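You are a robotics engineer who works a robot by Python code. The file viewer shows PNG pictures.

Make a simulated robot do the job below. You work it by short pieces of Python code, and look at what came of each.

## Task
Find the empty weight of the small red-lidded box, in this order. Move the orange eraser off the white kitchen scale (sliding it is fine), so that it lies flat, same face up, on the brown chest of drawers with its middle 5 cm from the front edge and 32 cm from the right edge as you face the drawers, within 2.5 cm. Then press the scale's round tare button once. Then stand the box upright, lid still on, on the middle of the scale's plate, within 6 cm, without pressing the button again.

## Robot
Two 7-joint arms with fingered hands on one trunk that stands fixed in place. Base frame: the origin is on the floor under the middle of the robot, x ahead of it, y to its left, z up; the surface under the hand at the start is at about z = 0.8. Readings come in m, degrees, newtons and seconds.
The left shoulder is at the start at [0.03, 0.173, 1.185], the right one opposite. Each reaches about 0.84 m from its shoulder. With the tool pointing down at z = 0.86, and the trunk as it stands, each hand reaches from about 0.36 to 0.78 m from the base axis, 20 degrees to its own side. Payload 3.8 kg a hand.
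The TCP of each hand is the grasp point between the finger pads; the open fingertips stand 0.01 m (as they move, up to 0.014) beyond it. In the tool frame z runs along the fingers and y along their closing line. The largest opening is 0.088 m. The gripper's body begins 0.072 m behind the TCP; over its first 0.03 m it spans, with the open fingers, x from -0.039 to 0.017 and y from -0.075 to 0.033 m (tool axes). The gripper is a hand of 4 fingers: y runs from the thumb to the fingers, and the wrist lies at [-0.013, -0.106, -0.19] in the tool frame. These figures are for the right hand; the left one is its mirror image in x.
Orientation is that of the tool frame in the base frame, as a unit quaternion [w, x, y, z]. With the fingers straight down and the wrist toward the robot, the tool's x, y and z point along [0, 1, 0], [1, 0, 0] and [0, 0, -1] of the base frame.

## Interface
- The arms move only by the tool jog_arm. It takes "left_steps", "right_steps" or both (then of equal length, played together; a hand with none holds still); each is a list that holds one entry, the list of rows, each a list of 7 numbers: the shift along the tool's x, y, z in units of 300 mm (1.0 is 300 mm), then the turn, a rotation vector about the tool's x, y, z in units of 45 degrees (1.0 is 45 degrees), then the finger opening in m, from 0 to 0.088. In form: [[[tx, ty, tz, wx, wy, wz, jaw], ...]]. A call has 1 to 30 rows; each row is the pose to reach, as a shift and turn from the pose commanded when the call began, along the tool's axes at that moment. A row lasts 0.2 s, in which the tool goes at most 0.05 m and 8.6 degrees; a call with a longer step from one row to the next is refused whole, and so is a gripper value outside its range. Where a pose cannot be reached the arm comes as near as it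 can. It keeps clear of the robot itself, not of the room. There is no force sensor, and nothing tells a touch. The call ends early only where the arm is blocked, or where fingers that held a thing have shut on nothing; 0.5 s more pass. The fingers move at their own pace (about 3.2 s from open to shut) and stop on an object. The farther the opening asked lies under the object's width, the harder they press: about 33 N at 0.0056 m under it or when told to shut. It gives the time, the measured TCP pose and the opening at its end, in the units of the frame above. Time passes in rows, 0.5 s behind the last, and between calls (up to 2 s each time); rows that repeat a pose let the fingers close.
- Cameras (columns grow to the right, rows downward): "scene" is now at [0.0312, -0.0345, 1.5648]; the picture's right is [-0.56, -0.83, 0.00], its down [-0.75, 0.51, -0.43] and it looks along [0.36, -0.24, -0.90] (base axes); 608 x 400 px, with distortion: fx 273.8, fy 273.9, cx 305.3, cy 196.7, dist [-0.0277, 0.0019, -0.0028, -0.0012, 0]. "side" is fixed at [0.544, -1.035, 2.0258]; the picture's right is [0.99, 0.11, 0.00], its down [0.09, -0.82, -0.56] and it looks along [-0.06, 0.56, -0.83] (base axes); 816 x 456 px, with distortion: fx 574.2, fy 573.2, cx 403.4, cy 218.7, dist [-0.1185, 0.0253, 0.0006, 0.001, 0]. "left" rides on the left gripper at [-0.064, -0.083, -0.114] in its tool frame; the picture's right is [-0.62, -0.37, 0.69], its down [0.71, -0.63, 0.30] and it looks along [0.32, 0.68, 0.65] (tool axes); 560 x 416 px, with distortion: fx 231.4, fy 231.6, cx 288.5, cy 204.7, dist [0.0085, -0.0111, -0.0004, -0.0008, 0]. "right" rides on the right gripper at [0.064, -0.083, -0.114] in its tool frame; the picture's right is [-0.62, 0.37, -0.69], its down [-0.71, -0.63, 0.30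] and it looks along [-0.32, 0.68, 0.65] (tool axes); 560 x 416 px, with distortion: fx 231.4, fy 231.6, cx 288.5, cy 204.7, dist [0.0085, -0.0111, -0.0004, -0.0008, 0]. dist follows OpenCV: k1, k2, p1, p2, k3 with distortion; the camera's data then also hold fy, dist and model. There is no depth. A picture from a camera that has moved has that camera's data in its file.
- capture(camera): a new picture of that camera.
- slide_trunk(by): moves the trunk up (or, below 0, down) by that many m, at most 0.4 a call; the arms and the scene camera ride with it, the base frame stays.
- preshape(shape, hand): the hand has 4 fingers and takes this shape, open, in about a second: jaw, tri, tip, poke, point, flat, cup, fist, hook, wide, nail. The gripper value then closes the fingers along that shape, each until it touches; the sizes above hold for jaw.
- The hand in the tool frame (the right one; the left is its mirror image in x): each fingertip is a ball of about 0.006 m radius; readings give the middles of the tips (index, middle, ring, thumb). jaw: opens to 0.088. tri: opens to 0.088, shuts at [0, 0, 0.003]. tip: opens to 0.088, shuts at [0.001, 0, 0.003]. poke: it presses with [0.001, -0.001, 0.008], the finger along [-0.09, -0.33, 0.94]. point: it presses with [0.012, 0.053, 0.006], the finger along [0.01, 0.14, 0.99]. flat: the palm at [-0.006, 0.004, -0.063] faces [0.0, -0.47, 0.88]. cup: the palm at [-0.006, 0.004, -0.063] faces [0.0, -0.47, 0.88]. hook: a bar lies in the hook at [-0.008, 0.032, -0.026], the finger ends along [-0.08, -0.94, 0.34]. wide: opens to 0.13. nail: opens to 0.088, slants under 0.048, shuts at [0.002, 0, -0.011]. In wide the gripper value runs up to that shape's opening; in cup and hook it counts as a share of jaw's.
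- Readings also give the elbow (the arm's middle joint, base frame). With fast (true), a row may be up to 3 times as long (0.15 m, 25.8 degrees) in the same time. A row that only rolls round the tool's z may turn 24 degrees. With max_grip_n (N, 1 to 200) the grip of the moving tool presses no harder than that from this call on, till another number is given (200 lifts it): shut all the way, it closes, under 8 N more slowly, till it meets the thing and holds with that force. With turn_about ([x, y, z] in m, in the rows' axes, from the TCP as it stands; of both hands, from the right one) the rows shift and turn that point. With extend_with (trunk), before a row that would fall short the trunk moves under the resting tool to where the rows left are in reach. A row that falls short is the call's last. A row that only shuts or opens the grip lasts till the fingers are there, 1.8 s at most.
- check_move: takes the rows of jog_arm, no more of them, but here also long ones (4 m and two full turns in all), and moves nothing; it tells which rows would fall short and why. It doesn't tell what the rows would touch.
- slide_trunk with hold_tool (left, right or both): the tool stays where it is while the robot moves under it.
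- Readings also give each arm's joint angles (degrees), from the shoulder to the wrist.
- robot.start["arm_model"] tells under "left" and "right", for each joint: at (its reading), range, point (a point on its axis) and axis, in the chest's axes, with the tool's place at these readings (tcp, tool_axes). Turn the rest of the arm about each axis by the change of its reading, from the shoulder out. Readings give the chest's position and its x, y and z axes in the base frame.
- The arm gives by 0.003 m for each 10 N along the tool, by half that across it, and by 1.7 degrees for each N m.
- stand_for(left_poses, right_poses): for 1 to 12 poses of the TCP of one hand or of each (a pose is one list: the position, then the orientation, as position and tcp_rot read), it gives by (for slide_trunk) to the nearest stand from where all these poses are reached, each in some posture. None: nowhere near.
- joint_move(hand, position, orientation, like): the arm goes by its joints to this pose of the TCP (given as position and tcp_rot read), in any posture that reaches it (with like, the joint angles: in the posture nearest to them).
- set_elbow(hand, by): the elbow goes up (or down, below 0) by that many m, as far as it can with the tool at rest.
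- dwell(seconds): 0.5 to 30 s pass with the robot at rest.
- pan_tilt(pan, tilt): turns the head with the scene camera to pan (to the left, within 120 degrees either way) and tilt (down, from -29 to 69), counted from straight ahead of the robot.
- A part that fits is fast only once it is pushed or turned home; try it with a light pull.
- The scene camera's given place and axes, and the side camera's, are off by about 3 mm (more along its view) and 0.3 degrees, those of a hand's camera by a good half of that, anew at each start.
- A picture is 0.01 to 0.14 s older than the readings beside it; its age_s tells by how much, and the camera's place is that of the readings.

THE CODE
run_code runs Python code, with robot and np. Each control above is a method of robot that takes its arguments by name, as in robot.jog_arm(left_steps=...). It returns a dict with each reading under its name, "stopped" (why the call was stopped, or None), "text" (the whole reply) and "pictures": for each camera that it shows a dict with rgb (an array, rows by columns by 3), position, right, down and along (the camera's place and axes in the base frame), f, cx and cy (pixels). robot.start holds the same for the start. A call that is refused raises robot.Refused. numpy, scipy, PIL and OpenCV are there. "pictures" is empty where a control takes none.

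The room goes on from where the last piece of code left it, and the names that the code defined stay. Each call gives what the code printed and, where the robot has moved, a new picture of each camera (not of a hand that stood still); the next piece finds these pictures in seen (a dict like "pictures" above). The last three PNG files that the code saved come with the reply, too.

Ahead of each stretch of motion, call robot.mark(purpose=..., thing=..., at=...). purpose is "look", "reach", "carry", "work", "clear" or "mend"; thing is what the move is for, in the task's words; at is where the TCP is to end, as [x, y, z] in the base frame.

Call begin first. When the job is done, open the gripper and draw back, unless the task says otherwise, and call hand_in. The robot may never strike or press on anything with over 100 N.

Request:
begin()

```text
The code runs in /workdir/runs/start0.
time: 0.0
left_position: [0.583, 0.092, 1.094]
left_tcp_rot: [0.0, 0.707, 0.707, -0.001]
left_gripper_width: 0.0876
left_shape: jaw
left_fingertips: [[-0.0058, 0.0492, 0.0021], [0.0094, 0.0499, 0.0027], [0.0236, 0.0497, 0.0003], [0.0001, -0.0499, 0.0015]]
left_joint angles: [-38.1, 40.1, -36.3, 97.5, -10.8, 15.0, 18.5]
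left_elbow: [0.2234, 0.1335, 1.4435]
right_position: [0.4574, -0.3067, 1.0454]
right_tcp_rot: [0.0, 0.707, 0.707, 0.0]
right_gripper_width: 0.0877
right_shape: jaw
right_fingertips: [[0.0046, 0.0489, 0.0025], [-0.0084, 0.0504, 0.0029], [-0.0228, 0.0504, 0.0002], [0.0005, -0.0497, 0.0013]]
right_joint angles: [12.6, 16.0, -8.8, 123.6, 32.6, -0.8, -59.6]
right_elbow: [0.1474, -0.3056, 1.4543]
trunk travel left (down, up): [-0.192, 0.398]
chest position: [0.0002, -0.0005, 1.1859]
chest axes: [[1.0, -0.0002, -0.0003], [0.0002, 1.0, 0.0001], [0.0003, -0.0001, 1.0]]
head pan, tilt: [-34.1, 64.5]
at 0 s; pictures: scene, right, left, side
```

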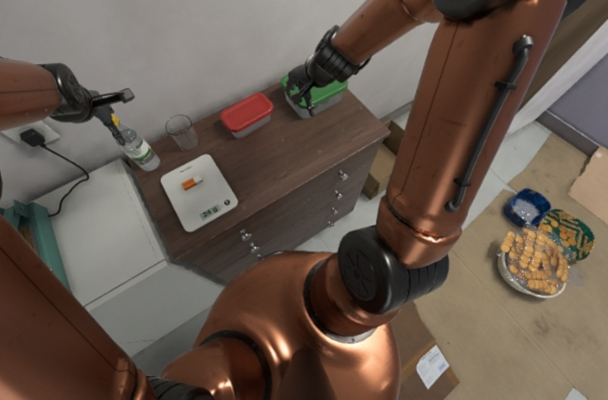

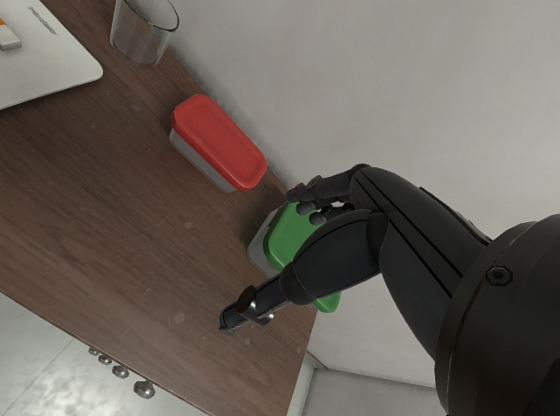

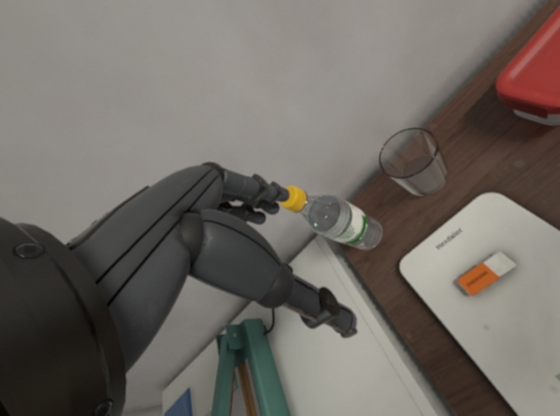

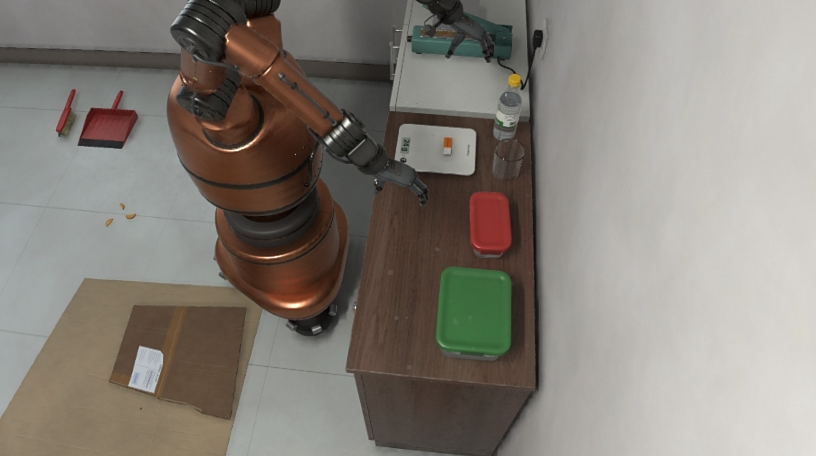

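```python
import cv2, numpy as np
from PIL import Image
S=robot.start
print(S.keys())
for k,p in S['pictures'].items():
    print(k,{a:(b if a!='rgb' else b.shape) for a,b in p.items()})
P0=S['pictures']
def crop(p,box,s,name):
    im=Image.fromarray(p['rgb']).crop(box); im=im.resize((im.width*s,im.height*s),Image.BICUBIC); im.save(name)
crop(P0['side'],(330,90,560,400),4,'a.png')
crop(P0['scene'],(110,60,400,280),4,'b.png')
crop(P0['left'],(340,130,560,416),4,'c.png')
print(S['arm_model'])
```

```text
dict_keys(['stopped', 'text', 'time', 'left_position', 'left_tcp_rot', 'left_gripper_width', 'left_shape', 'left_fingertips', 'left_joint angles', 'left_elbow', 'right_position', 'right_tcp_rot', 'right_gripper_width', 'right_shape', 'right_fingertips', 'right_joint angles', 'right_elbow', 'trunk travel left (down, up)', 'chest position', 'chest axes', 'head pan, tilt', 'pictures', 'arm_model'])
scene {'position': array([ 0.0312, -0.0345,  1.5648]), 'right': array([-5.603e-01, -8.283e-01,  1.000e-04]), 'down': array([-0.7476,  0.5057, -0.4306]), 'along': array([ 0.3566, -0.2413, -0.9026]), 'f': 273.8, 'cx': 305.3, 'cy': 196.7, 'fy': 273.9, 'dist': array([-0.0277,  0.0019, -0.0028, -0.0012,  0.    ]), 'model': 'radial', 'age_s': 0.03, 'rgb': (400, 608, 3)}
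right {'position': array([ 0.3714, -0.2426,  1.1619]), 'right': array([ 0.368 , -0.6196,  0.6933]), 'down': array([-0.6308, -0.7142, -0.3033]), 'along': array([ 0.6831, -0.3257, -0.6536]), 'f': 231.4, 'cx': 288.5, 'cy': 204.7, 'fy': 231.6, 'dist': array([ 0.0085, -0.0111, -0.0004, -0.0008,  0.    ]), 'model': 'radial', 'age_s': 0.032, 'rgb': (416, 560, 3)}
left {'position': array([0.4999, 0.0288, 1.2101]), 'right': array([-0.3705, -0.618 , -0.6934]), 'down': array([-0.6291,  0.7162, -0.3021]), 'along': array([ 0.6834,  0.3242, -0.6542]), 'f': 231.4, 'cx': 288.5, 'cy': 204.7, 'fy': 231.6, 'dist': array([ 0.0085, -0.0111, -0.0004, -0.0008,  0.    ]), 'model': 'radial', 'age_s': 0.048, 'rgb': (416, 560, 3)}
side {'position': array([ 0.544 , -1.035 ,  2.0258]), 'right': array([0.9943, 0.1064, 0.    ]), 'down': array([ 0.088 , -0.8222, -0.5624]), 'along': array([-0.0598,  0.5592, -0.8269]), 'f': 574.2, 'cx': 403.4, 'cy': 218.7, 'fy': 573.2, 'dist': array([-0.1185,  0.0253,  0.0006,  0.001 ,  0.    ]), 'model': 'radial', 'age_s': 0.02, 'rgb': (456, 816, 3)}
{'left': {'at': [-38.13, 40.12, -36.32, 97.46, -10.83, 15.01, 18.53], 'range': [[-129.0, 129.0], [-84.0, 118.0], [-147.0, 147.0], [2.0, 147.0], [-164.0, 164.0], [-115.0, 115.0], [-172.0, 172.0]], 'point': [[0.0297, 0.1193, -0.1483], [0.0297, 0.1735, 0.0003], [0.0787, 0.1627, 0.0829], [0.2232, 0.1341, 0.2575], [0.319, 0.1219, 0.2259], [0.4764, 0.1052, 0.0997], [0.5185, 0.1052, 0.0438]], 'axis': [[-0.0003, 0.343, 0.9394], [0.6176, 0.7389, -0.2696], [-0.5066, 0.1115, -0.8549], [0.1413, 0.9889, 0.0453], [-0.7776, 0.0825, 0.6234], [0.2539, 0.9481, 0.1912], [-0.602, 0.0002, 0.7985]], 'slides': [False, False, False, False, False, False, False], 'tcp': [0.5823, 0.0925, -0.0901], 'tool_axes': [[0.0002, 1.0, -0.0001], [1.0, -0.0002,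 0.0003], [0.0003, -0.0001, -1.0]]}, 'right': {'at': [12.56, 16.0, -8.82, 123.56, 32.58, -0.82, -59.63], 'range': [[-129.0, 129.0], [-84.0, 118.0], [-147.0, 147.0], [2.0, 147.0], [-164.0, 164.0], [-115.0, 115.0], [-172.0, 172.0]], 'point': [[0.0297, -0.1191, -0.1483], [0.0297, -0.1734, 0.0003], [0.0557, -0.2107, 0.0856], [0.148, -0.3063, 0.2714], [0.2303, -0.3213, 0.2137], [0.351, -0.3188, 0.0512], [0.3932, -0.3188, -0.0046]], 'axis': [[0.0003, 0.3428, -0.9394], [0.2174, 0.9169, 0.3347], [0.2688, -0.3859, 0.8826], [0.3587, 0.8904, 0.2801], [0.5964, 0.0122, -0.8026], [0.6889, 0.5054, 0.5196], [0.6022, -0.0001, -0.7984]], 'slides': [False, False, False, False, False, False, False], 'tcp': [0.457, -0.3062, -0.1385], 'tool_axes': [[0.0002, 1.0, 0.0001], [1.0, -0.0002, 0.0004], [0.0004, 0.0001, -1.0]]}}
at 0 s; pictures: a.png, b.png, c.png
```

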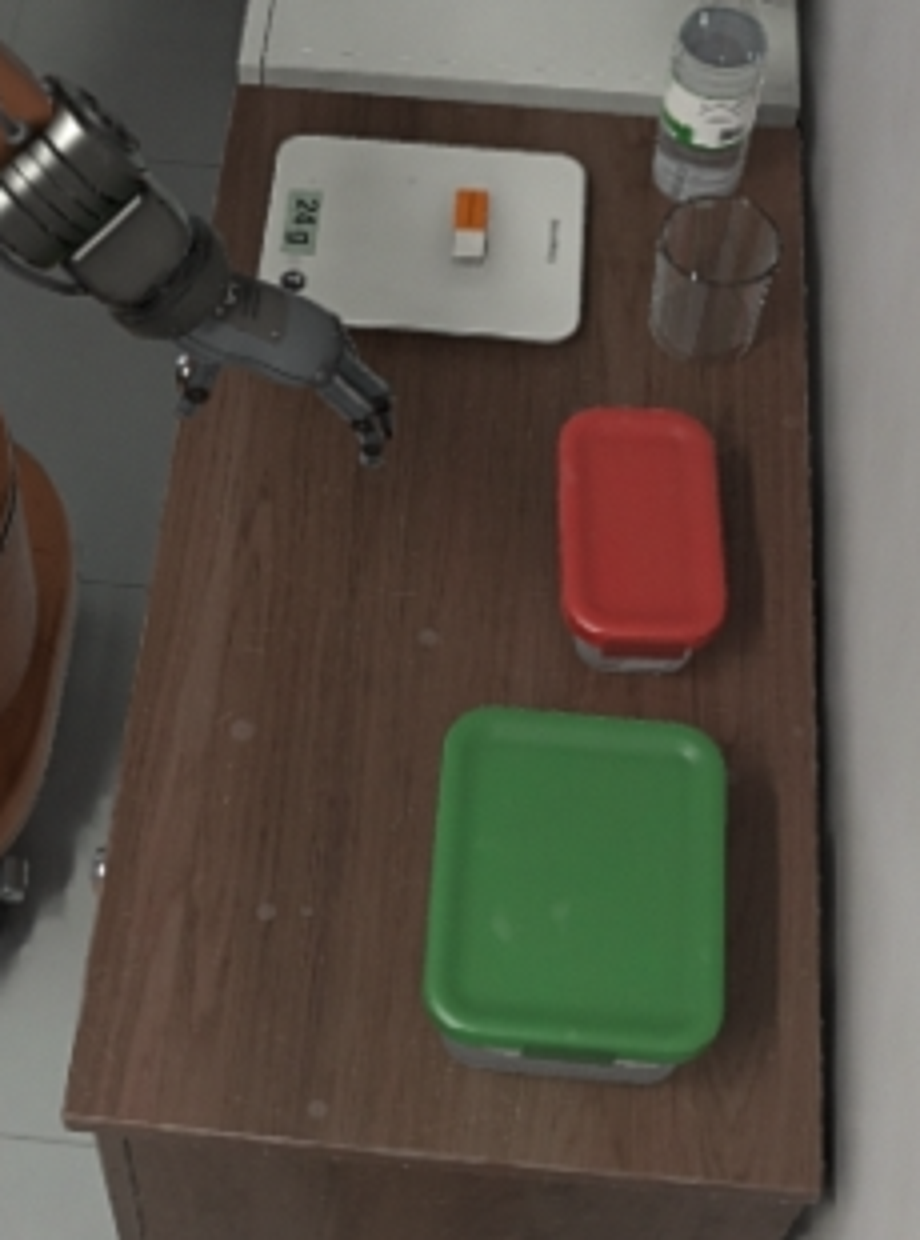

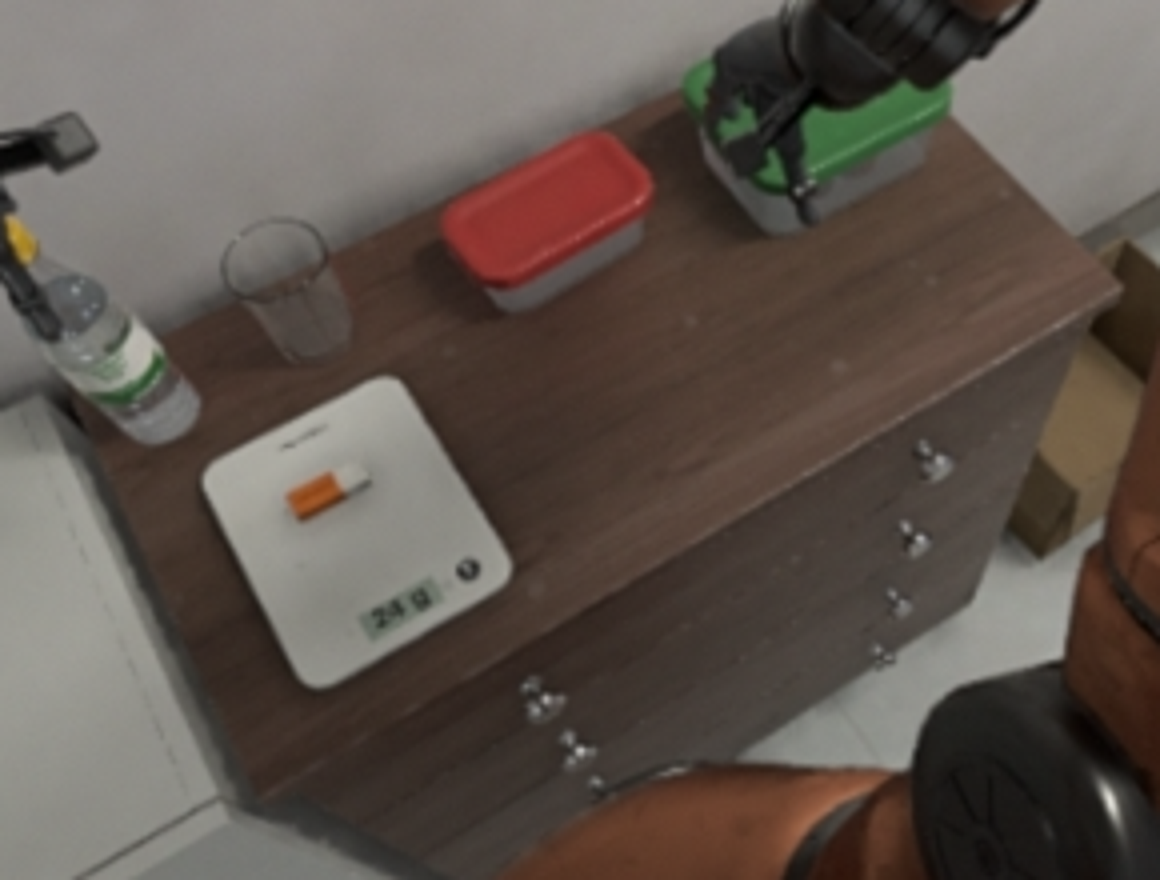

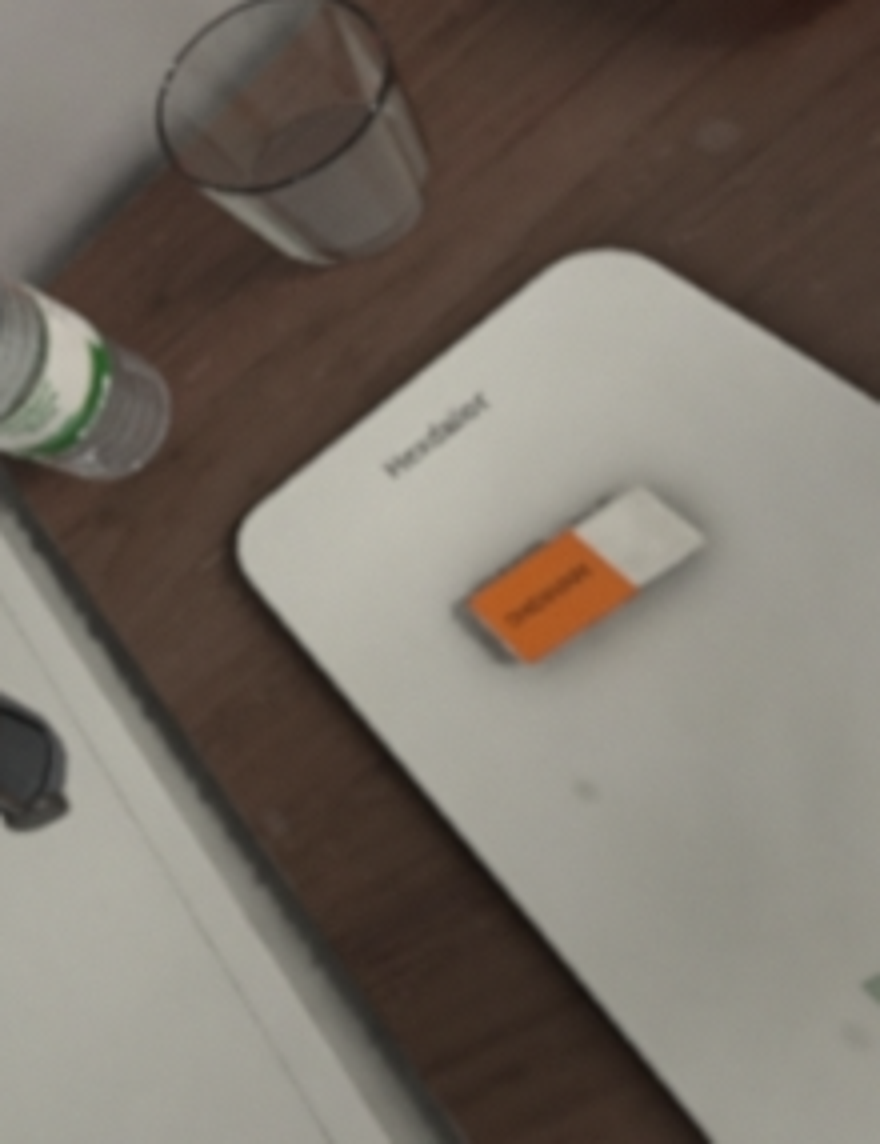

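```python
def K(p): return np.array([[p['f'],0,p['cx']],[0,p.get('fy',p['f']),p['cy']],[0,0,1.]])
def Rm(p): return np.array([p['right'],p['down'],p['along']])
def ray(p,uv):
    n=cv2.undistortPoints(np.array([[uv]],float),K(p),np.array(p['dist'],float))[0,0]
    d=Rm(p).T@np.array([n[0],n[1],1]); return np.array(p['position']),d/np.linalg.norm(d)
def proj(p,X):
    X=np.atleast_2d(X).astype(float); c=(X-np.array(p['position']))@Rm(p).T
    return cv2.projectPoints(c,np.zeros(3),np.zeros(3),K(p),np.array(p['dist'],float))[0][:,0]
def onz(p,uv,z):
    o,d=ray(p,uv); return o+d*(z-o[2])/d[2]
def tri(*obs):
    A=np.zeros((3,3));b=np.zeros(3);R=[]
    for p,uv in obs:
        o,d=ray(p,uv);M=np.eye(3)-np.outer(d,d);A+=M;b+=M@o;R.append((o,M))
    X=np.linalg.solve(A,b)
    return X.round(4),[round(float(np.linalg.norm(M@(X-o))),4) for o,M in R]
def un(box,s): return lambda U,V:(box[0]+(U+.5)/s-.5,box[1]+(V+.5)/s-.5)
a=un((330,90),4);b=un((110,60),4);c=un((340,130),4)
sd,sc,lf,rt=P0['side'],P0['scene'],P0['left'],P0['right']
print('front right corner',tri((sd,a(64,1115)),(sc,b(1121,287))))
print('front left corner',tri((sd,a(238,88)),(sc,b(256,797))))
print('spot1',tri((sd,a(241,729)),(sc,b(838,366)),(rt,(179,318))))
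print('spot2',tri((sd,a(428,637)),(sc,b(691,320)),(rt,(188,225))))
print('button',tri((sd,a(292,281)),(sc,b(468,569))))
print('er orange ctr',tri((sd,a(471,209)),(sc,b(314,493)),(lf,c(551,595))))
print('er corners',tri((sd,a(456,189)),(sc,b(298,516)),(lf,c(528,663))),tri((sd,a(488,190)),(sc,b(286,492)),(lf,c(467,600))))
for n,uv in dict(fr=a(64,1115),br=a(820,1192),fl=a(238,88),bl=a(800,128)).items(): print(n,onz(sd,uv,0.8))
crop(rt,(130,60,370,330),4,'a.png')
crop(sd,(385,115,485,185),10,'b.png')
crop(sd,(455,180,525,270),10,'c.png')
```

```text
front right corner (array([ 0.3726, -0.6205,  0.8082]), [0.0006, 0.0006])
front left corner (array([0.3748, 0.1728, 0.8039]), [0.0035, 0.0035])
spot1 (array([ 0.4392, -0.3668,  0.8064]), [0.0018, 0.0048, 0.0055])
spot2 (array([ 0.5468, -0.2899,  0.8063]), [0.0017, 0.0055, 0.0062])
button (array([ 0.4363, -0.0304,  0.8278]), [0.0024, 0.0024])
er orange ctr (array([0.5521, 0.0398, 0.8375]), [0.002, 0.0026, 0.0027])
er corners (array([0.5411, 0.0582, 0.8368]), [0.0025, 0.0029, 0.0031]) (array([0.5632, 0.0574, 0.8395]), [0.0024, 0.003, 0.0033])
fr [ 0.37094006 -0.61795971  0.8       ]
br [ 0.78693551 -0.61893966  0.8       ]
fl [0.37206344 0.17292656 0.8       ]
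bl [0.78825677 0.17830618 0.8       ]
at 0 s; pictures: a.png, b.png, c.png
```

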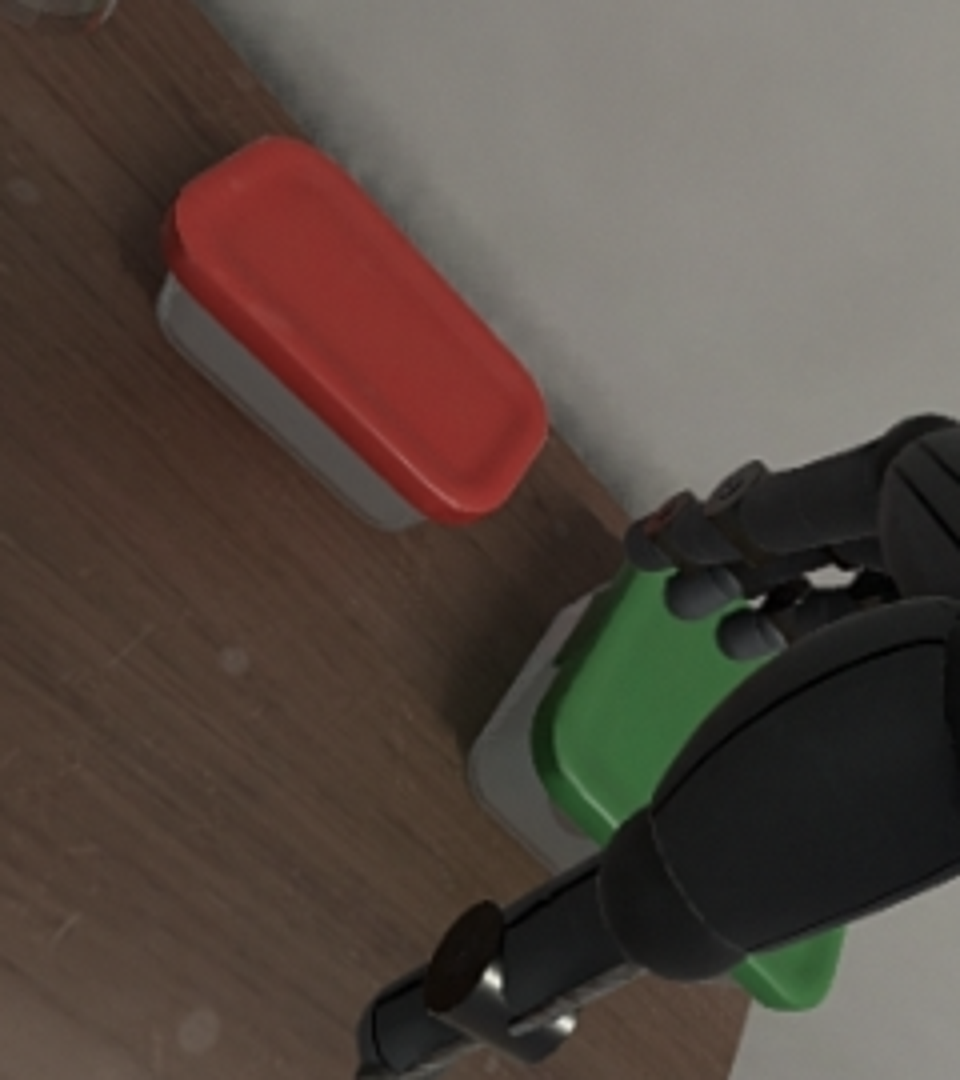

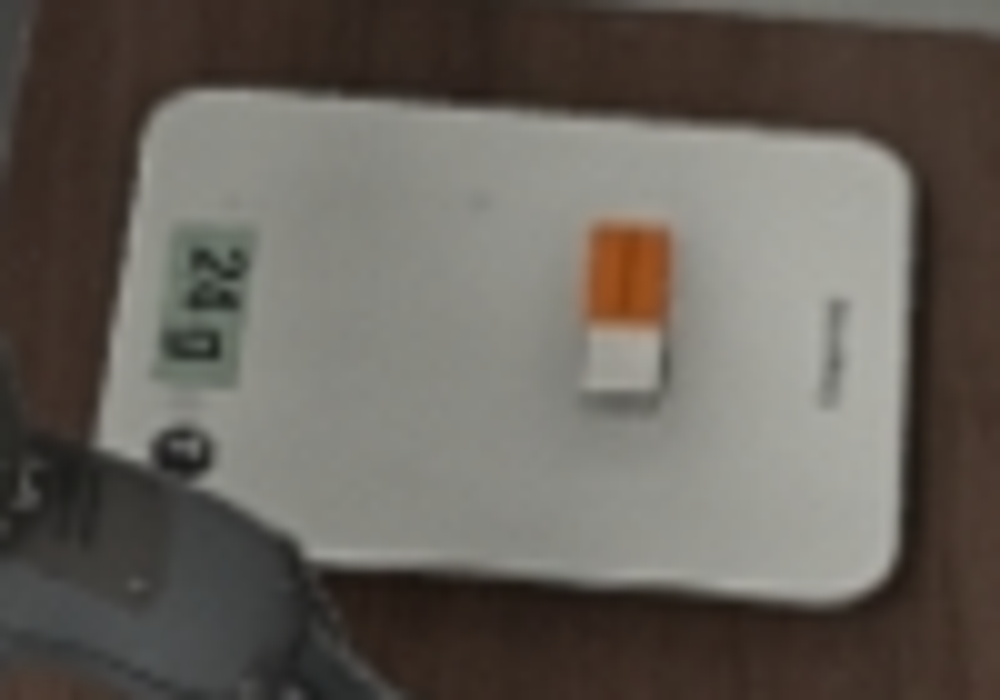

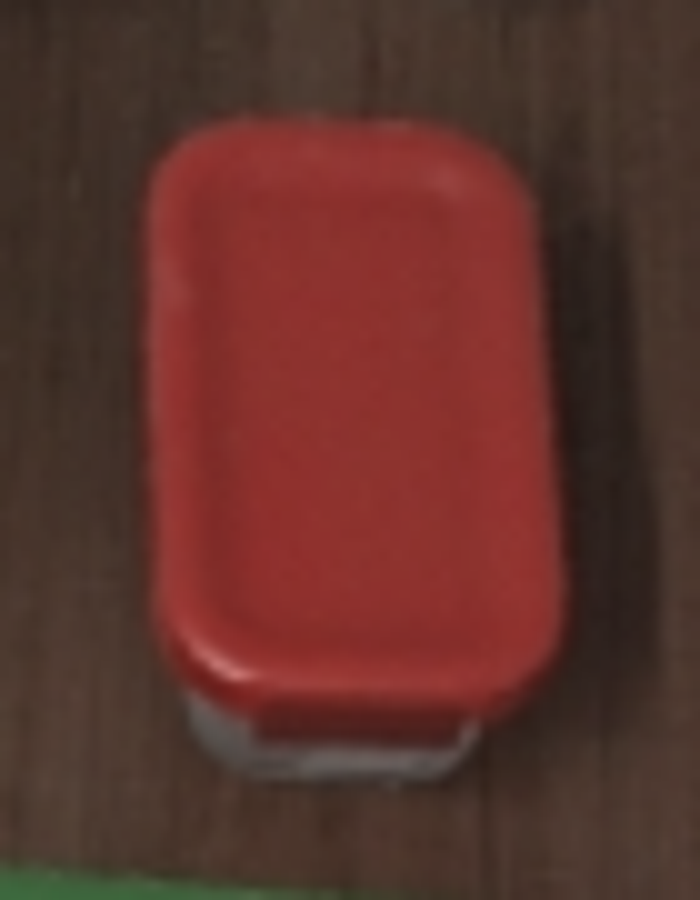

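```python
def ortho(p,z,x0,x1,y0,y1,res=0.0005,grid=0.02):
    xs=np.arange(x1,x0,-res);ys=np.arange(y1,y0,-res)
    Y,X=np.meshgrid(ys,xs);pts=np.stack([X.ravel(),Y.ravel(),np.full(X.size,z)],1)
    c=(pts-np.array(p['position']))@Rm(p).T
    x=c[:,0]/c[:,2];y=c[:,1]/c[:,2];k1,k2,p1,p2,k3=p['dist'];r2=x*x+y*y;f=1+k1*r2+k2*r2*r2
    u=p['f']*(x*f+2*p1*x*y+p2*(r2+2*x*x))+p['cx'];v=p['fy']*(y*f+p1*(r2+2*y*y)+2*p2*x*y)+p['cy']
    u[(c[:,2]<=0)|(r2>3)]=-10
    im=cv2.remap(np.ascontiguousarray(p['rgb']),u.reshape(X.shape).astype('f4'),v.reshape(X.shape).astype('f4'),cv2.INTER_CUBIC)
    ov=im.copy()
    if grid:
        for g in np.arange(np.ceil(x0/grid)*grid,x1,grid):
            r=int(round((x1-g)/res));cv2.line(ov,(0,r),(im.shape[1],r),(0,255,255),1);cv2.putText(im,'%.2f'%g,(0,r-2),0,0.35,(255,255,0),1);cv2.putText(ov,'%.2f'%g,(0,r-2),0,0.35,(255,255,0),1)
        for g in np.arange(np.ceil(y0/grid)*grid,y1,grid):
            r=int(round((y1-g)/res));cv2.line(ov,(r,0),(r,im.shape[0]),(0,255,255),1);cv2.putText(im,'%.2f'%g,(r-14,10),0,0.33,(255,255,0),1);cv2.putText(ov,'%.2f'%g,(r-14,10),0,0.33,(255,255,0),1)
    return cv2.addWeighted(im,0.75,ov,0.25,0)
def save(ims,name,cols=2):
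    rows=[np.hstack(ims[i:i+cols]) for i in range(0,len(ims),cols)];Image.fromarray(np.vstack(rows)).save(name)
save([ortho(p,0.865,0.58,0.78,-0.34,-0.10) for p in (sd,sc,rt,lf)],'a.png')
save([ortho(p,0.826,0.39,0.66,-0.08,0.14) for p in (sd,sc,rt,lf)],'b.png')
save([ortho(p,0.806,0.33,0.82,-0.66,0.22,res=0.0013,grid=0.05) for p in (sd,sc,rt,lf)],'c.png')
```

```text
at 0 s; pictures: a.png, b.png, c.png
```

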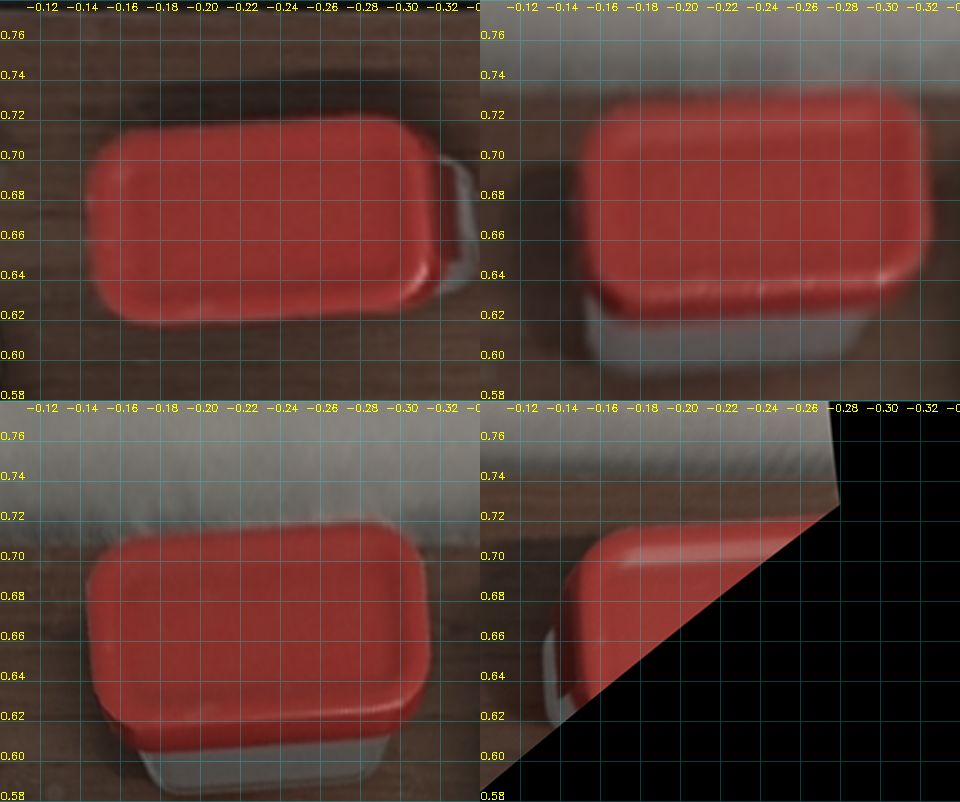

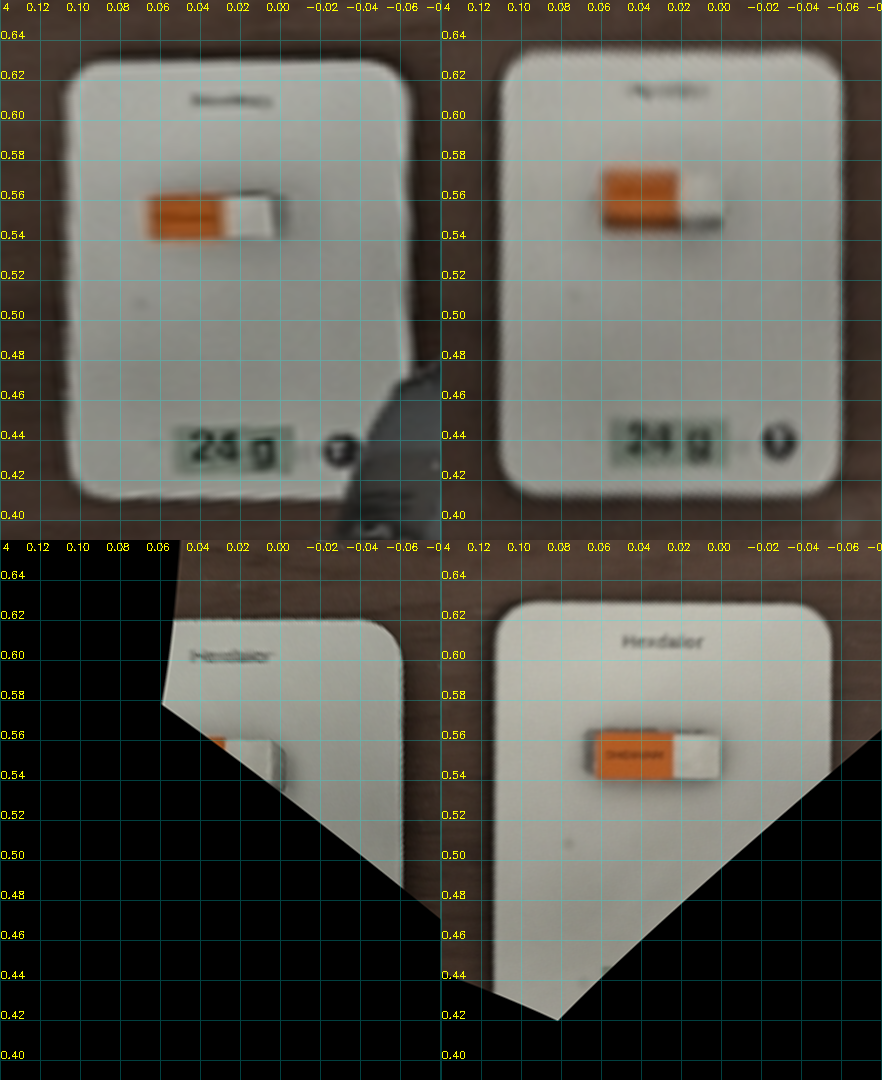

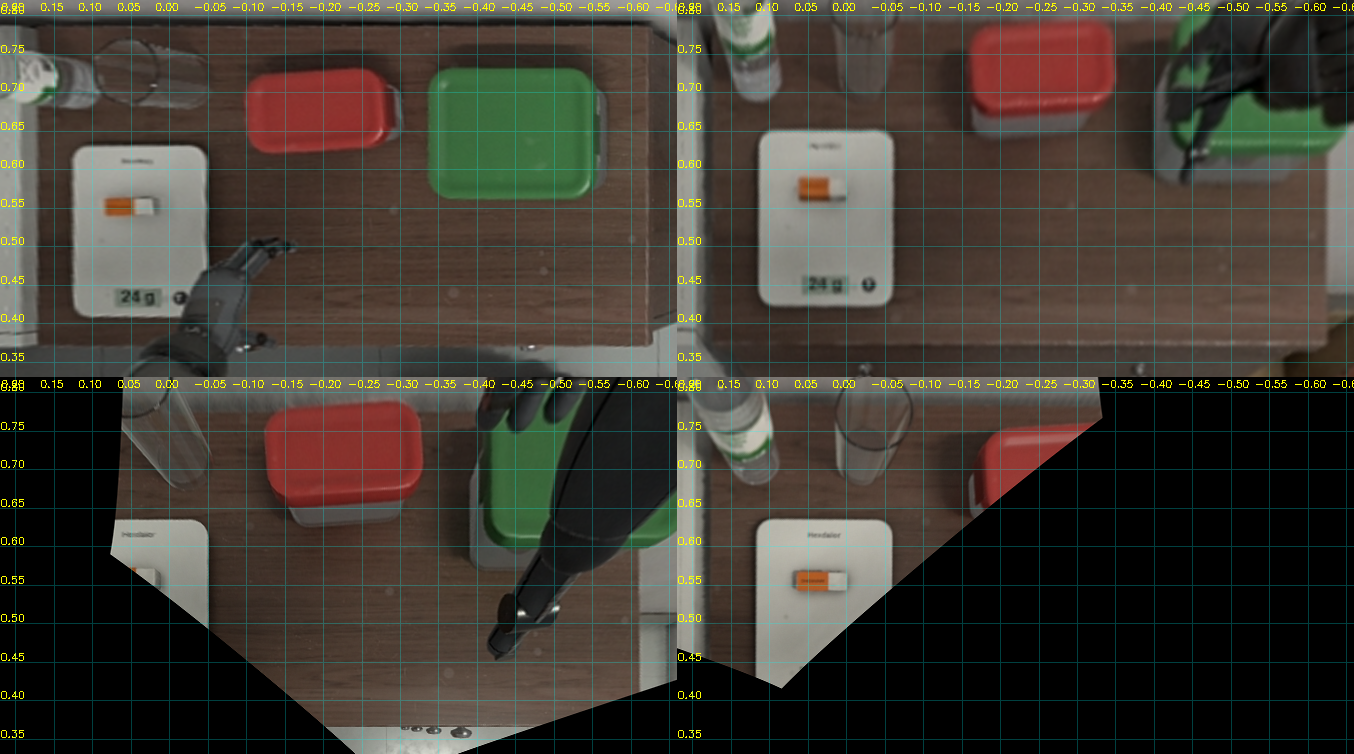

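```python
def enh(im):
    g=im.astype('f4').mean(2);g=cv2.GaussianBlur(g,(0,0),1.5)-cv2.GaussianBlur(g,(0,0),15)
    return np.clip(128+g*10,0,255).astype('u1')
from scipy import ndimage as ni
def blob(p,z,x,y,w=0.016,sign=1,wy=None,thr=0.5,ch=None):
    wy=wy or w;res=0.00025
    im=ortho(p,z,x-w,x+w,y-wy,y+wy,res=res,grid=0).astype('f4')
    g=im.mean(2) if ch is None else ch(im)
    g=cv2.GaussianBlur(g,(0,0),4);g=sign*(g-np.median(g));m=np.clip(g-thr*g.max(),0,None)
    r,cc=ni.center_of_mass(m);X=np.array([x+w-r*res,y+wy-cc*res,z]);return X,proj(p,X)[0]
cams=dict(sd=sd,sc=sc,rt=rt,lf=lf)
F={}
def add(name,z,guess,**kw):
    F[name]={}
    for k,(x,y) in guess.items():
        X,uv=blob(cams[k],z,x,y,**kw);F[name][k]=uv;print(name,k,X.round(4))
add('text',0.826,dict(sd=(0.61,0.024),sc=(0.615,0.026),rt=(0.602,0.024),lf=(0.609,0.029)),w=0.009,wy=0.026,sign=-1,thr=0.25)
add('sspot',0.826,dict(sd=(0.508,0.07),sc=(0.512,0.073),lf=(0.508,0.076)),w=0.008,sign=-1)
add('btn',0.826,dict(sc=(0.44,-0.029)),w=0.014,sign=-1,thr=0.3)
F['btn']['sd']=np.array(un((385,115),10)(183,452))
add('s1',0.806,dict(sd=(0.439,-0.369),sc=(0.443,-0.367),rt=(0.435,-0.363)),w=0.014)
add('s2',0.806,dict(sd=(0.547,-0.291),sc=(0.553,-0.29),rt=(0.541,-0.286)),w=0.012)
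add('s3',0.806,dict(sc=(0.636,-0.106),rt=(0.624,-0.105),lf=(0.63,-0.101)),w=0.012)
add('s4',0.806,dict(sd=(0.509,-0.601),sc=(0.513,-0.601)),w=0.010)
add('s5',0.806,dict(sd=(0.467,-0.486),sc=(0.472,-0.486),rt=(0.461,-0.478)),w=0.010)
add('orange',0.837,dict(sd=(0.551,0.04),sc=(0.553,0.04),lf=(0.551,0.043)),w=0.03,wy=0.035,ch=lambda im:im[...,0]-im[...,2],thr=0.6)
F['fr']=dict(sd=np.array(a(64,1115)),sc=np.array(b(1121,287)))
for n,o in F.items(): print(n,tri(*[(cams[k],uv) for k,uv in o.items()]))
save([enh(ortho(p,0.806,0.33,0.82,-0.66,0.22,res=0.0013,grid=0)) for p in (sd,sc,rt,lf)],'c.png')
```

```text
text sd [0.6096 0.0248 0.826 ]
text sc [0.6147 0.0276 0.826 ]
text rt [0.6016 0.0237 0.826 ]
text lf [0.6089 0.0291 0.826 ]
sspot sd [0.5079 0.0696 0.826 ]
sspot sc [0.5113 0.0731 0.826 ]
sspot lf [0.5082 0.0764 0.826 ]
btn sc [ 0.4382 -0.0289  0.826 ]
s1 sd [ 0.4391 -0.3691  0.806 ]
s1 sc [ 0.4438 -0.3704  0.806 ]
s1 rt [ 0.4346 -0.3627  0.806 ]
s2 sd [ 0.5476 -0.2909  0.806 ]
s2 sc [ 0.553 -0.293  0.806]
s2 rt [ 0.5419 -0.2858  0.806 ]
s3 sc [ 0.6404 -0.1076  0.806 ]
s3 rt [ 0.6273 -0.1043  0.806 ]
s3 lf [ 0.6337 -0.1021  0.806 ]
s4 sd [ 0.5097 -0.6011  0.806 ]
s4 sc [ 0.515  -0.6054  0.806 ]
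s5 sd [ 0.4675 -0.4865  0.806 ]
s5 sc [ 0.4717 -0.4886  0.806 ]
s5 rt [ 0.4625 -0.4789  0.806 ]
orange sd [0.5512 0.037  0.837 ]
orange sc [0.5538 0.0395 0.837 ]
orange lf [0.5508 0.0432 0.837 ]
text (array([0.6098, 0.0281, 0.8233]), [0.0007, 0.0055, 0.0052, 0.0009])
sspot (array([0.5091, 0.0739, 0.8248]), [0.0026, 0.0026, 0.0027])
btn (array([ 0.4362, -0.0298,  0.8268]), [0.0016, 0.0016])
s1 (array([ 0.4388, -0.367 ,  0.806 ]), [0.0019, 0.0049, 0.0056])
s2 (array([ 0.547 , -0.2895,  0.8064]), [0.0016, 0.0052, 0.0059])
s3 (array([ 0.6332, -0.1042,  0.8068]), [0.0059, 0.0053, 0.0023])
s4 (array([ 0.5108, -0.6021,  0.8108]), [0.0011, 0.0011])
s5 (array([ 0.4672, -0.485 ,  0.8046]), [0.0009, 0.0053, 0.0056])
orange (array([0.5521, 0.0408, 0.8354]), [0.002, 0.0025, 0.0027])
fr (array([ 0.3726, -0.6205,  0.8082]), [0.0006, 0.0006])
at 0 s; pictures: c.png
```

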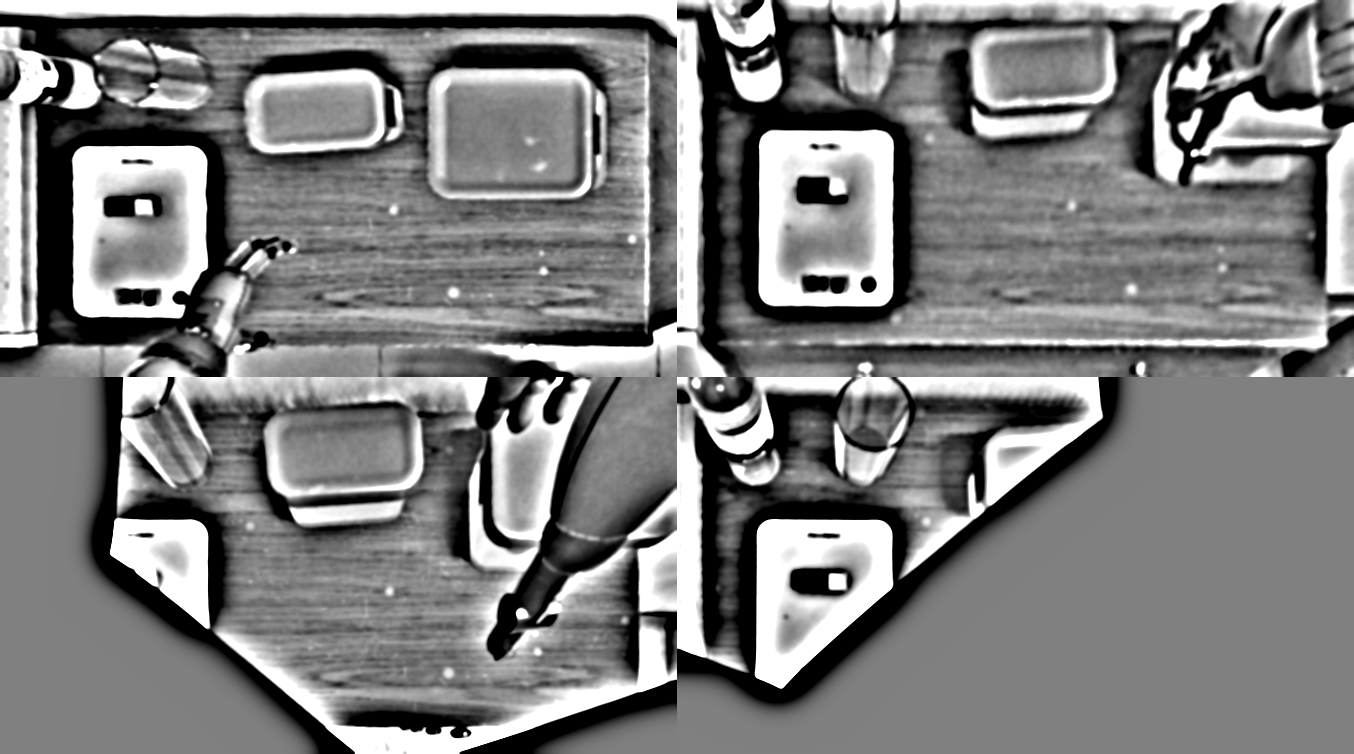

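```python
from scipy.spatial.transform import Rotation as Ro, Slerp
from scipy.optimize import least_squares
X,uv=blob(rt,0.806,0.503,-0.592,w=0.010);F['s4']['rt']=uv
def adj(p,v):
    q=dict(p);R=Ro.from_rotvec(v[3:]).as_matrix()@Rm(p)
    q['position']=np.array(p['position'])+Rm(p).T@v[:3];q['right'],q['down'],q['along']=R;return q
names=list(F);ck=list(cams)
plane=dict(s1=0,s2=0,s3=0,s4=0,s5=0,fr=0,text=1,sspot=1)
def res(x):
    r=[];C={}
    for i,k in enumerate(ck):
        v=x[6*i:6*i+6];C[k]=adj(cams[k],v);s=1 if k in('sd','sc') else 0.6
        r+=list(v/(s*np.array([.003,.003,.005,.0052,.0052,.0052])))
    for j,n in enumerate(names):
        X=x[26+3*j:29+3*j]
        for k,uv in F[n].items(): r+=list((proj(C[k],X)[0]-uv)/(0.3 if n!='fr' else 0.8))
        if n in plane: r.append((X[2]-x[24+plane[n]])/0.0002)
    return np.array(r)
x0=np.r_[np.zeros(24),0.806,0.826,np.concatenate([tri(*[(cams[k],uv) for k,uv in F[n].items()])[0] for n in names])]
o=least_squares(res,x0,x_scale=0.001);x=o.x;sig=np.sqrt(np.diag(np.linalg.inv(o.jac.T@o.jac)))
print(o.cost,x[24:26],sig[24:26])
CV={k:x[6*i:6*i+6] for i,k in enumerate(ck)}
for k in ck: print(k,CV[k].round(4))
for j,n in enumerate(names): print(n,x[26+3*j:29+3*j].round(4),sig[26+3*j:29+3*j].round(4))
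A={k:adj(cams[k],CV[k]) for k in ck}
zt,zs=x[24:26]
save([ortho(p,0.868,0.58,0.78,-0.34,-0.10) for p in A.values()],'a.png')
save([ortho(p,zs+0.011,0.51,0.59,-0.03,0.09,res=0.0002,grid=0.01) for p in A.values()],'b.png')
save([ortho(p,zt,0.33,0.55,-0.66,-0.26,res=0.0007,grid=0.02) for p in A.values()][:3],'c.png',cols=1)
```

```text
6.80883039260458 [0.80059867 0.81826131] [0.00259933 0.00282936]
sd [ 0.0001 -0.0001 -0.0001  0.      0.0005 -0.0026]
sc [-0.0007  0.0023  0.0022  0.007  -0.0003  0.0007]
rt [ 0.0018 -0.0003  0.0004 -0.0009 -0.0014 -0.0014]
lf [ 0.0005  0.0009  0.0004  0.0013 -0.     -0.0001]
text [0.6101 0.0301 0.8183] [0.0021 0.0017 0.0028]
sspot [0.5075 0.0777 0.8182] [0.0019 0.0018 0.0028]
btn [ 0.434  -0.0249  0.8193] [0.0019 0.0018 0.0031]
s1 [ 0.4376 -0.3659  0.8006] [0.0018 0.0016 0.0026]
s2 [ 0.5469 -0.2878  0.8006] [0.0019 0.0015 0.0026]
s3 [ 0.6344 -0.1027  0.8006] [0.0021 0.0016 0.0026]
s4 [ 0.5084 -0.5992  0.8006] [0.0021 0.0022 0.0026]
s5 [ 0.4659 -0.4841  0.8006] [0.0019 0.0019 0.0026]
orange [0.5511 0.0442 0.8283] [0.002  0.0017 0.003 ]
fr [ 0.3693 -0.6177  0.8006] [0.0025 0.0027 0.0026]
at 0 s; pictures: a.png, b.png, c.png
```

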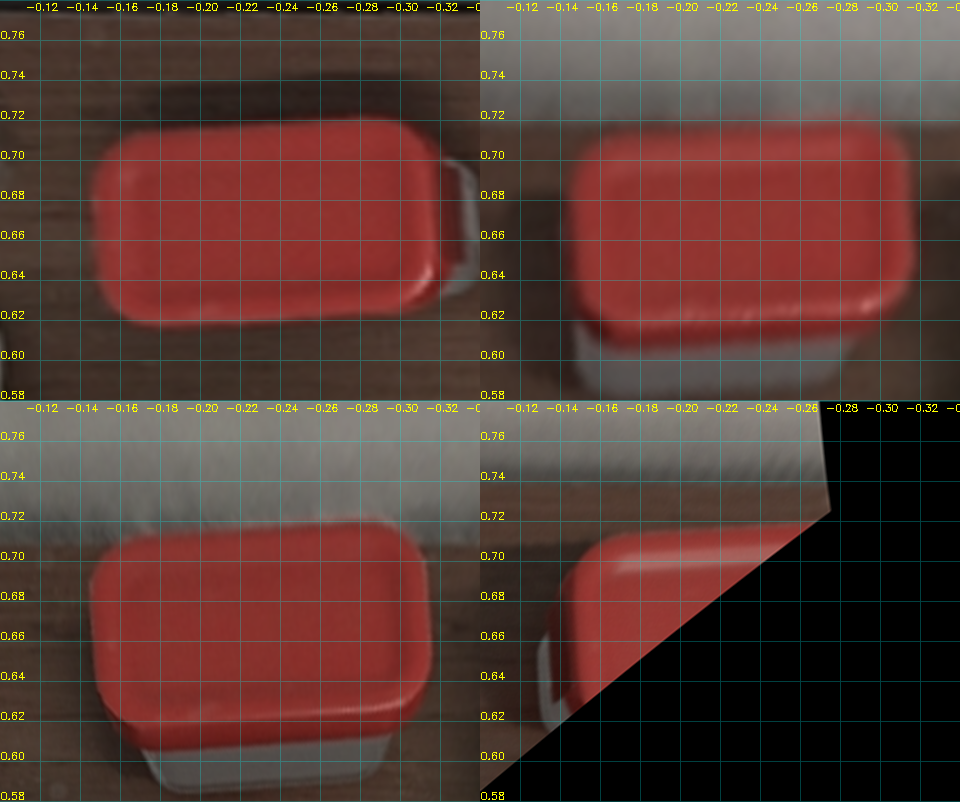

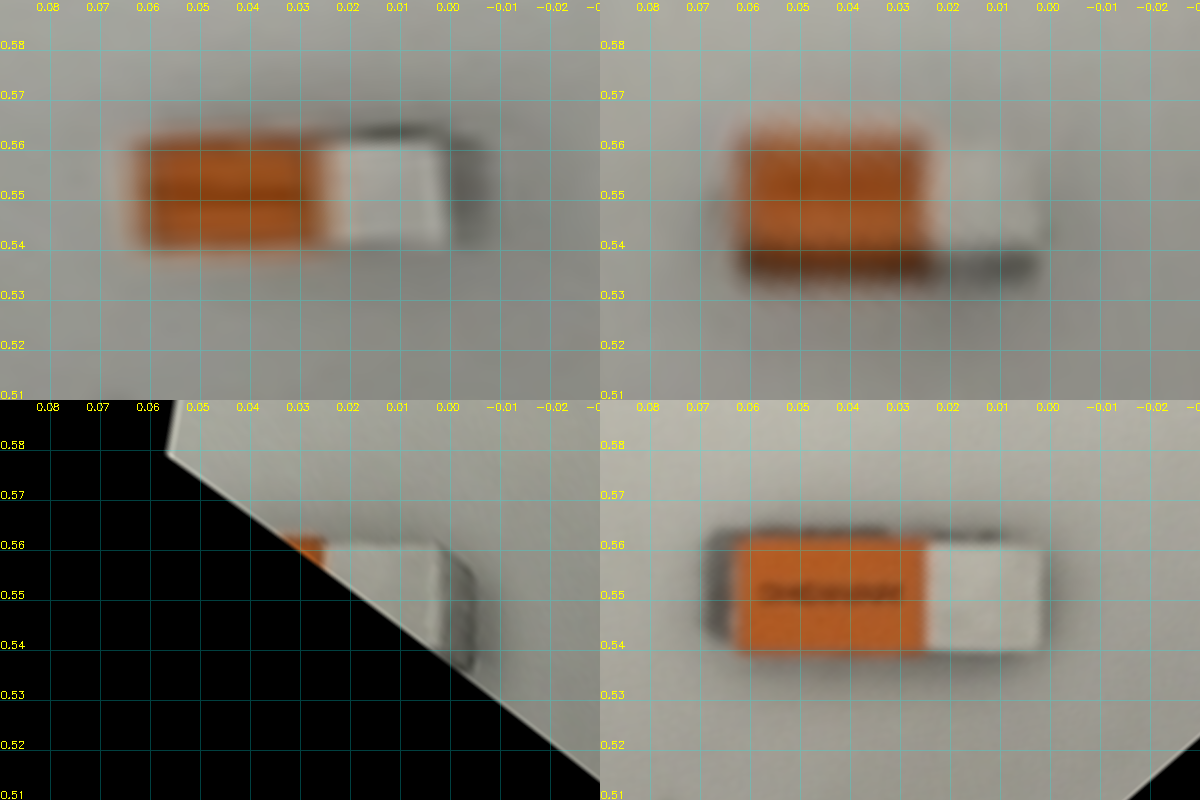

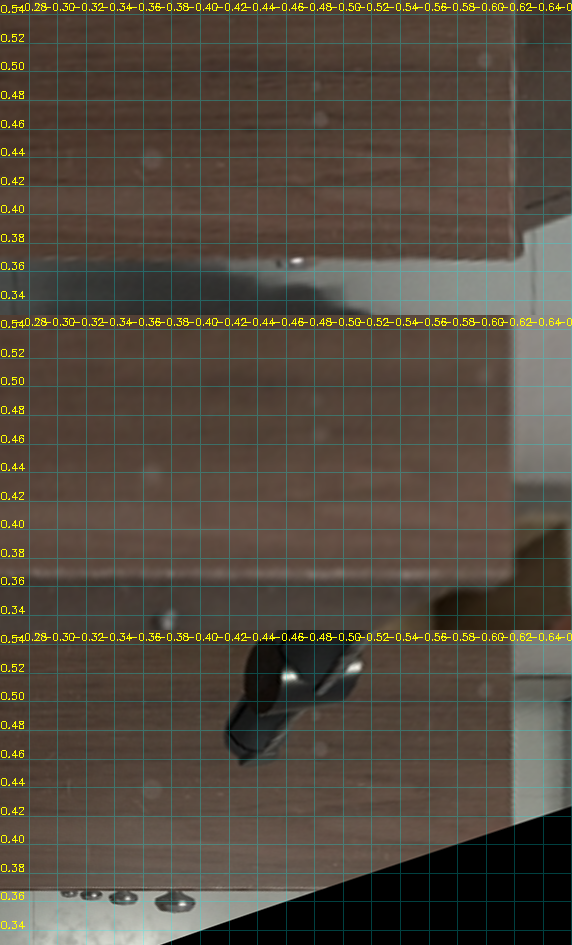

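```python
from scipy.interpolate import BSpline
def q2R(q): return Ro.from_quat([q[1],q[2],q[3],q[0]])
def R2q(R): x,y,z,w=R.as_quat(); return [w,x,y,z]
DOWN=Ro.from_matrix(np.array([[0,1,0],[1,0,0],[0,0,-1.]]).T)
cmd=dict(p=np.array(S['right_position'],float),R=DOWN,j=0.088)
def plan(ctrl,R1=None,j1=None,vmax=0.04,acc=0.014,jspan=(0,1),rspan=(0,1)):
    pts=np.array([cmd['p']]+[np.array(c_,float) for c_ in ctrl]);k=min(2,len(pts)-1);n=len(pts)
    t=np.r_[[0]*k,np.linspace(0,1,n-k+1),[1]*k];C=BSpline(t,pts,k)(np.linspace(0,1,800))
    s=np.r_[0,np.cumsum(np.linalg.norm(np.diff(C,axis=0),axis=1))];L=s[-1]
    R1=cmd['R'] if R1 is None else R1;j1=cmd['j'] if j1 is None else j1
    rv=(cmd['R'].inv()*R1).as_rotvec()
    for N in range(1,31):
        i=np.arange(N);v=np.minimum(vmax,acc*np.minimum(i+0.6,N-i-0.5))
        if v.sum()>=L and np.degrees(np.linalg.norm(rv))/(N*(rspan[1]-rspan[0]))*1.5<8.4: break
    f=np.cumsum(v)/v.sum();rows=[]
    for i,g in enumerate(f):
        p=np.array([np.interp(g*L,s,C[:,d]) for d in range(3)]);u=(i+1)/N
        ur=np.clip((u-rspan[0])/(rspan[1]-rspan[0]),0,1);ur=ur*ur*(3-2*ur);uj=np.clip((u-jspan[0])/(jspan[1]-jspan[0]),0,1)
        rows.append([*(cmd['R'].inv().apply(p-cmd['p'])/0.3),*(np.degrees(rv*ur)/45),cmd['j']+(j1-cmd['j'])*uj])
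    return [[float(v) for v in r] for r in rows],dict(p=pts[-1],R=R1,j=j1)
def show(r):
    print('stopped:',r['stopped'],'t',r['time'])
    for k in ('right_position','right_tcp_rot','right_gripper_width','right_fingertips','right_joint angles','right_elbow','chest position'): print(' ',k,r.get(k))
def go(ctrl,R1=None,j1=None,grip=None,**kw):
    global last
    rows,new=plan(ctrl,R1,j1,**kw);ex={} if grip is None else dict(max_grip_n=grip)
    last=robot.jog_arm(right_steps=[rows],**ex);cmd.update(new);show(last);return last
def chk(ctrl,R1=None,j1=None,**kw):
    rows,new=plan(ctrl,R1,j1,**kw);print(len(rows),robot.check_move(right_steps=[rows])['text'])
chk([(0.50,-0.10,0.93),(0.551,0.036,0.91),(0.551,0.036,0.83)],j1=0.045)
chk([(0.418,-0.297,0.812)])
chk([(0.434,-0.025,0.825)])
chk([(0.669,-0.225,0.835)])
chk([(0.5,-0.2,0.9),(0.52,0.03,0.89)])
```

```text
14 every row is in reach
right fingertips at the last pose, as now bent (base frame): [[0.6, 0.041, 0.829], [0.601, 0.027, 0.828], [0.601, 0.013, 0.831], [0.501, 0.036, 0.83]]
9 every row is in reach
right fingertips at the last pose, as now bent (base frame): [[0.467, -0.292, 0.811], [0.468, -0.306, 0.81], [0.468, -0.32, 0.813], [0.368, -0.297, 0.812]]
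12 every row is in reach
right fingertips at the last pose, as now bent (base frame): [[0.483, -0.02, 0.824], [0.484, -0.034, 0.823], [0.484, -0.048, 0.826], [0.384, -0.025, 0.825]]
11 every row is in reach
right fingertips at the last pose, as now bent (base frame): [[0.718, -0.22, 0.834], [0.719, -0.234, 0.833], [0.719, -0.248, 0.836], [0.619, -0.225, 0.835]]
13 every row is in reach
right fingertips at the last pose, as now bent (base frame): [[0.569, 0.035, 0.889], [0.57, 0.021, 0.888], [0.57, 0.007, 0.891], [0.47, 0.03, 0.89]]
at 0 s; pictures: scene, side
```

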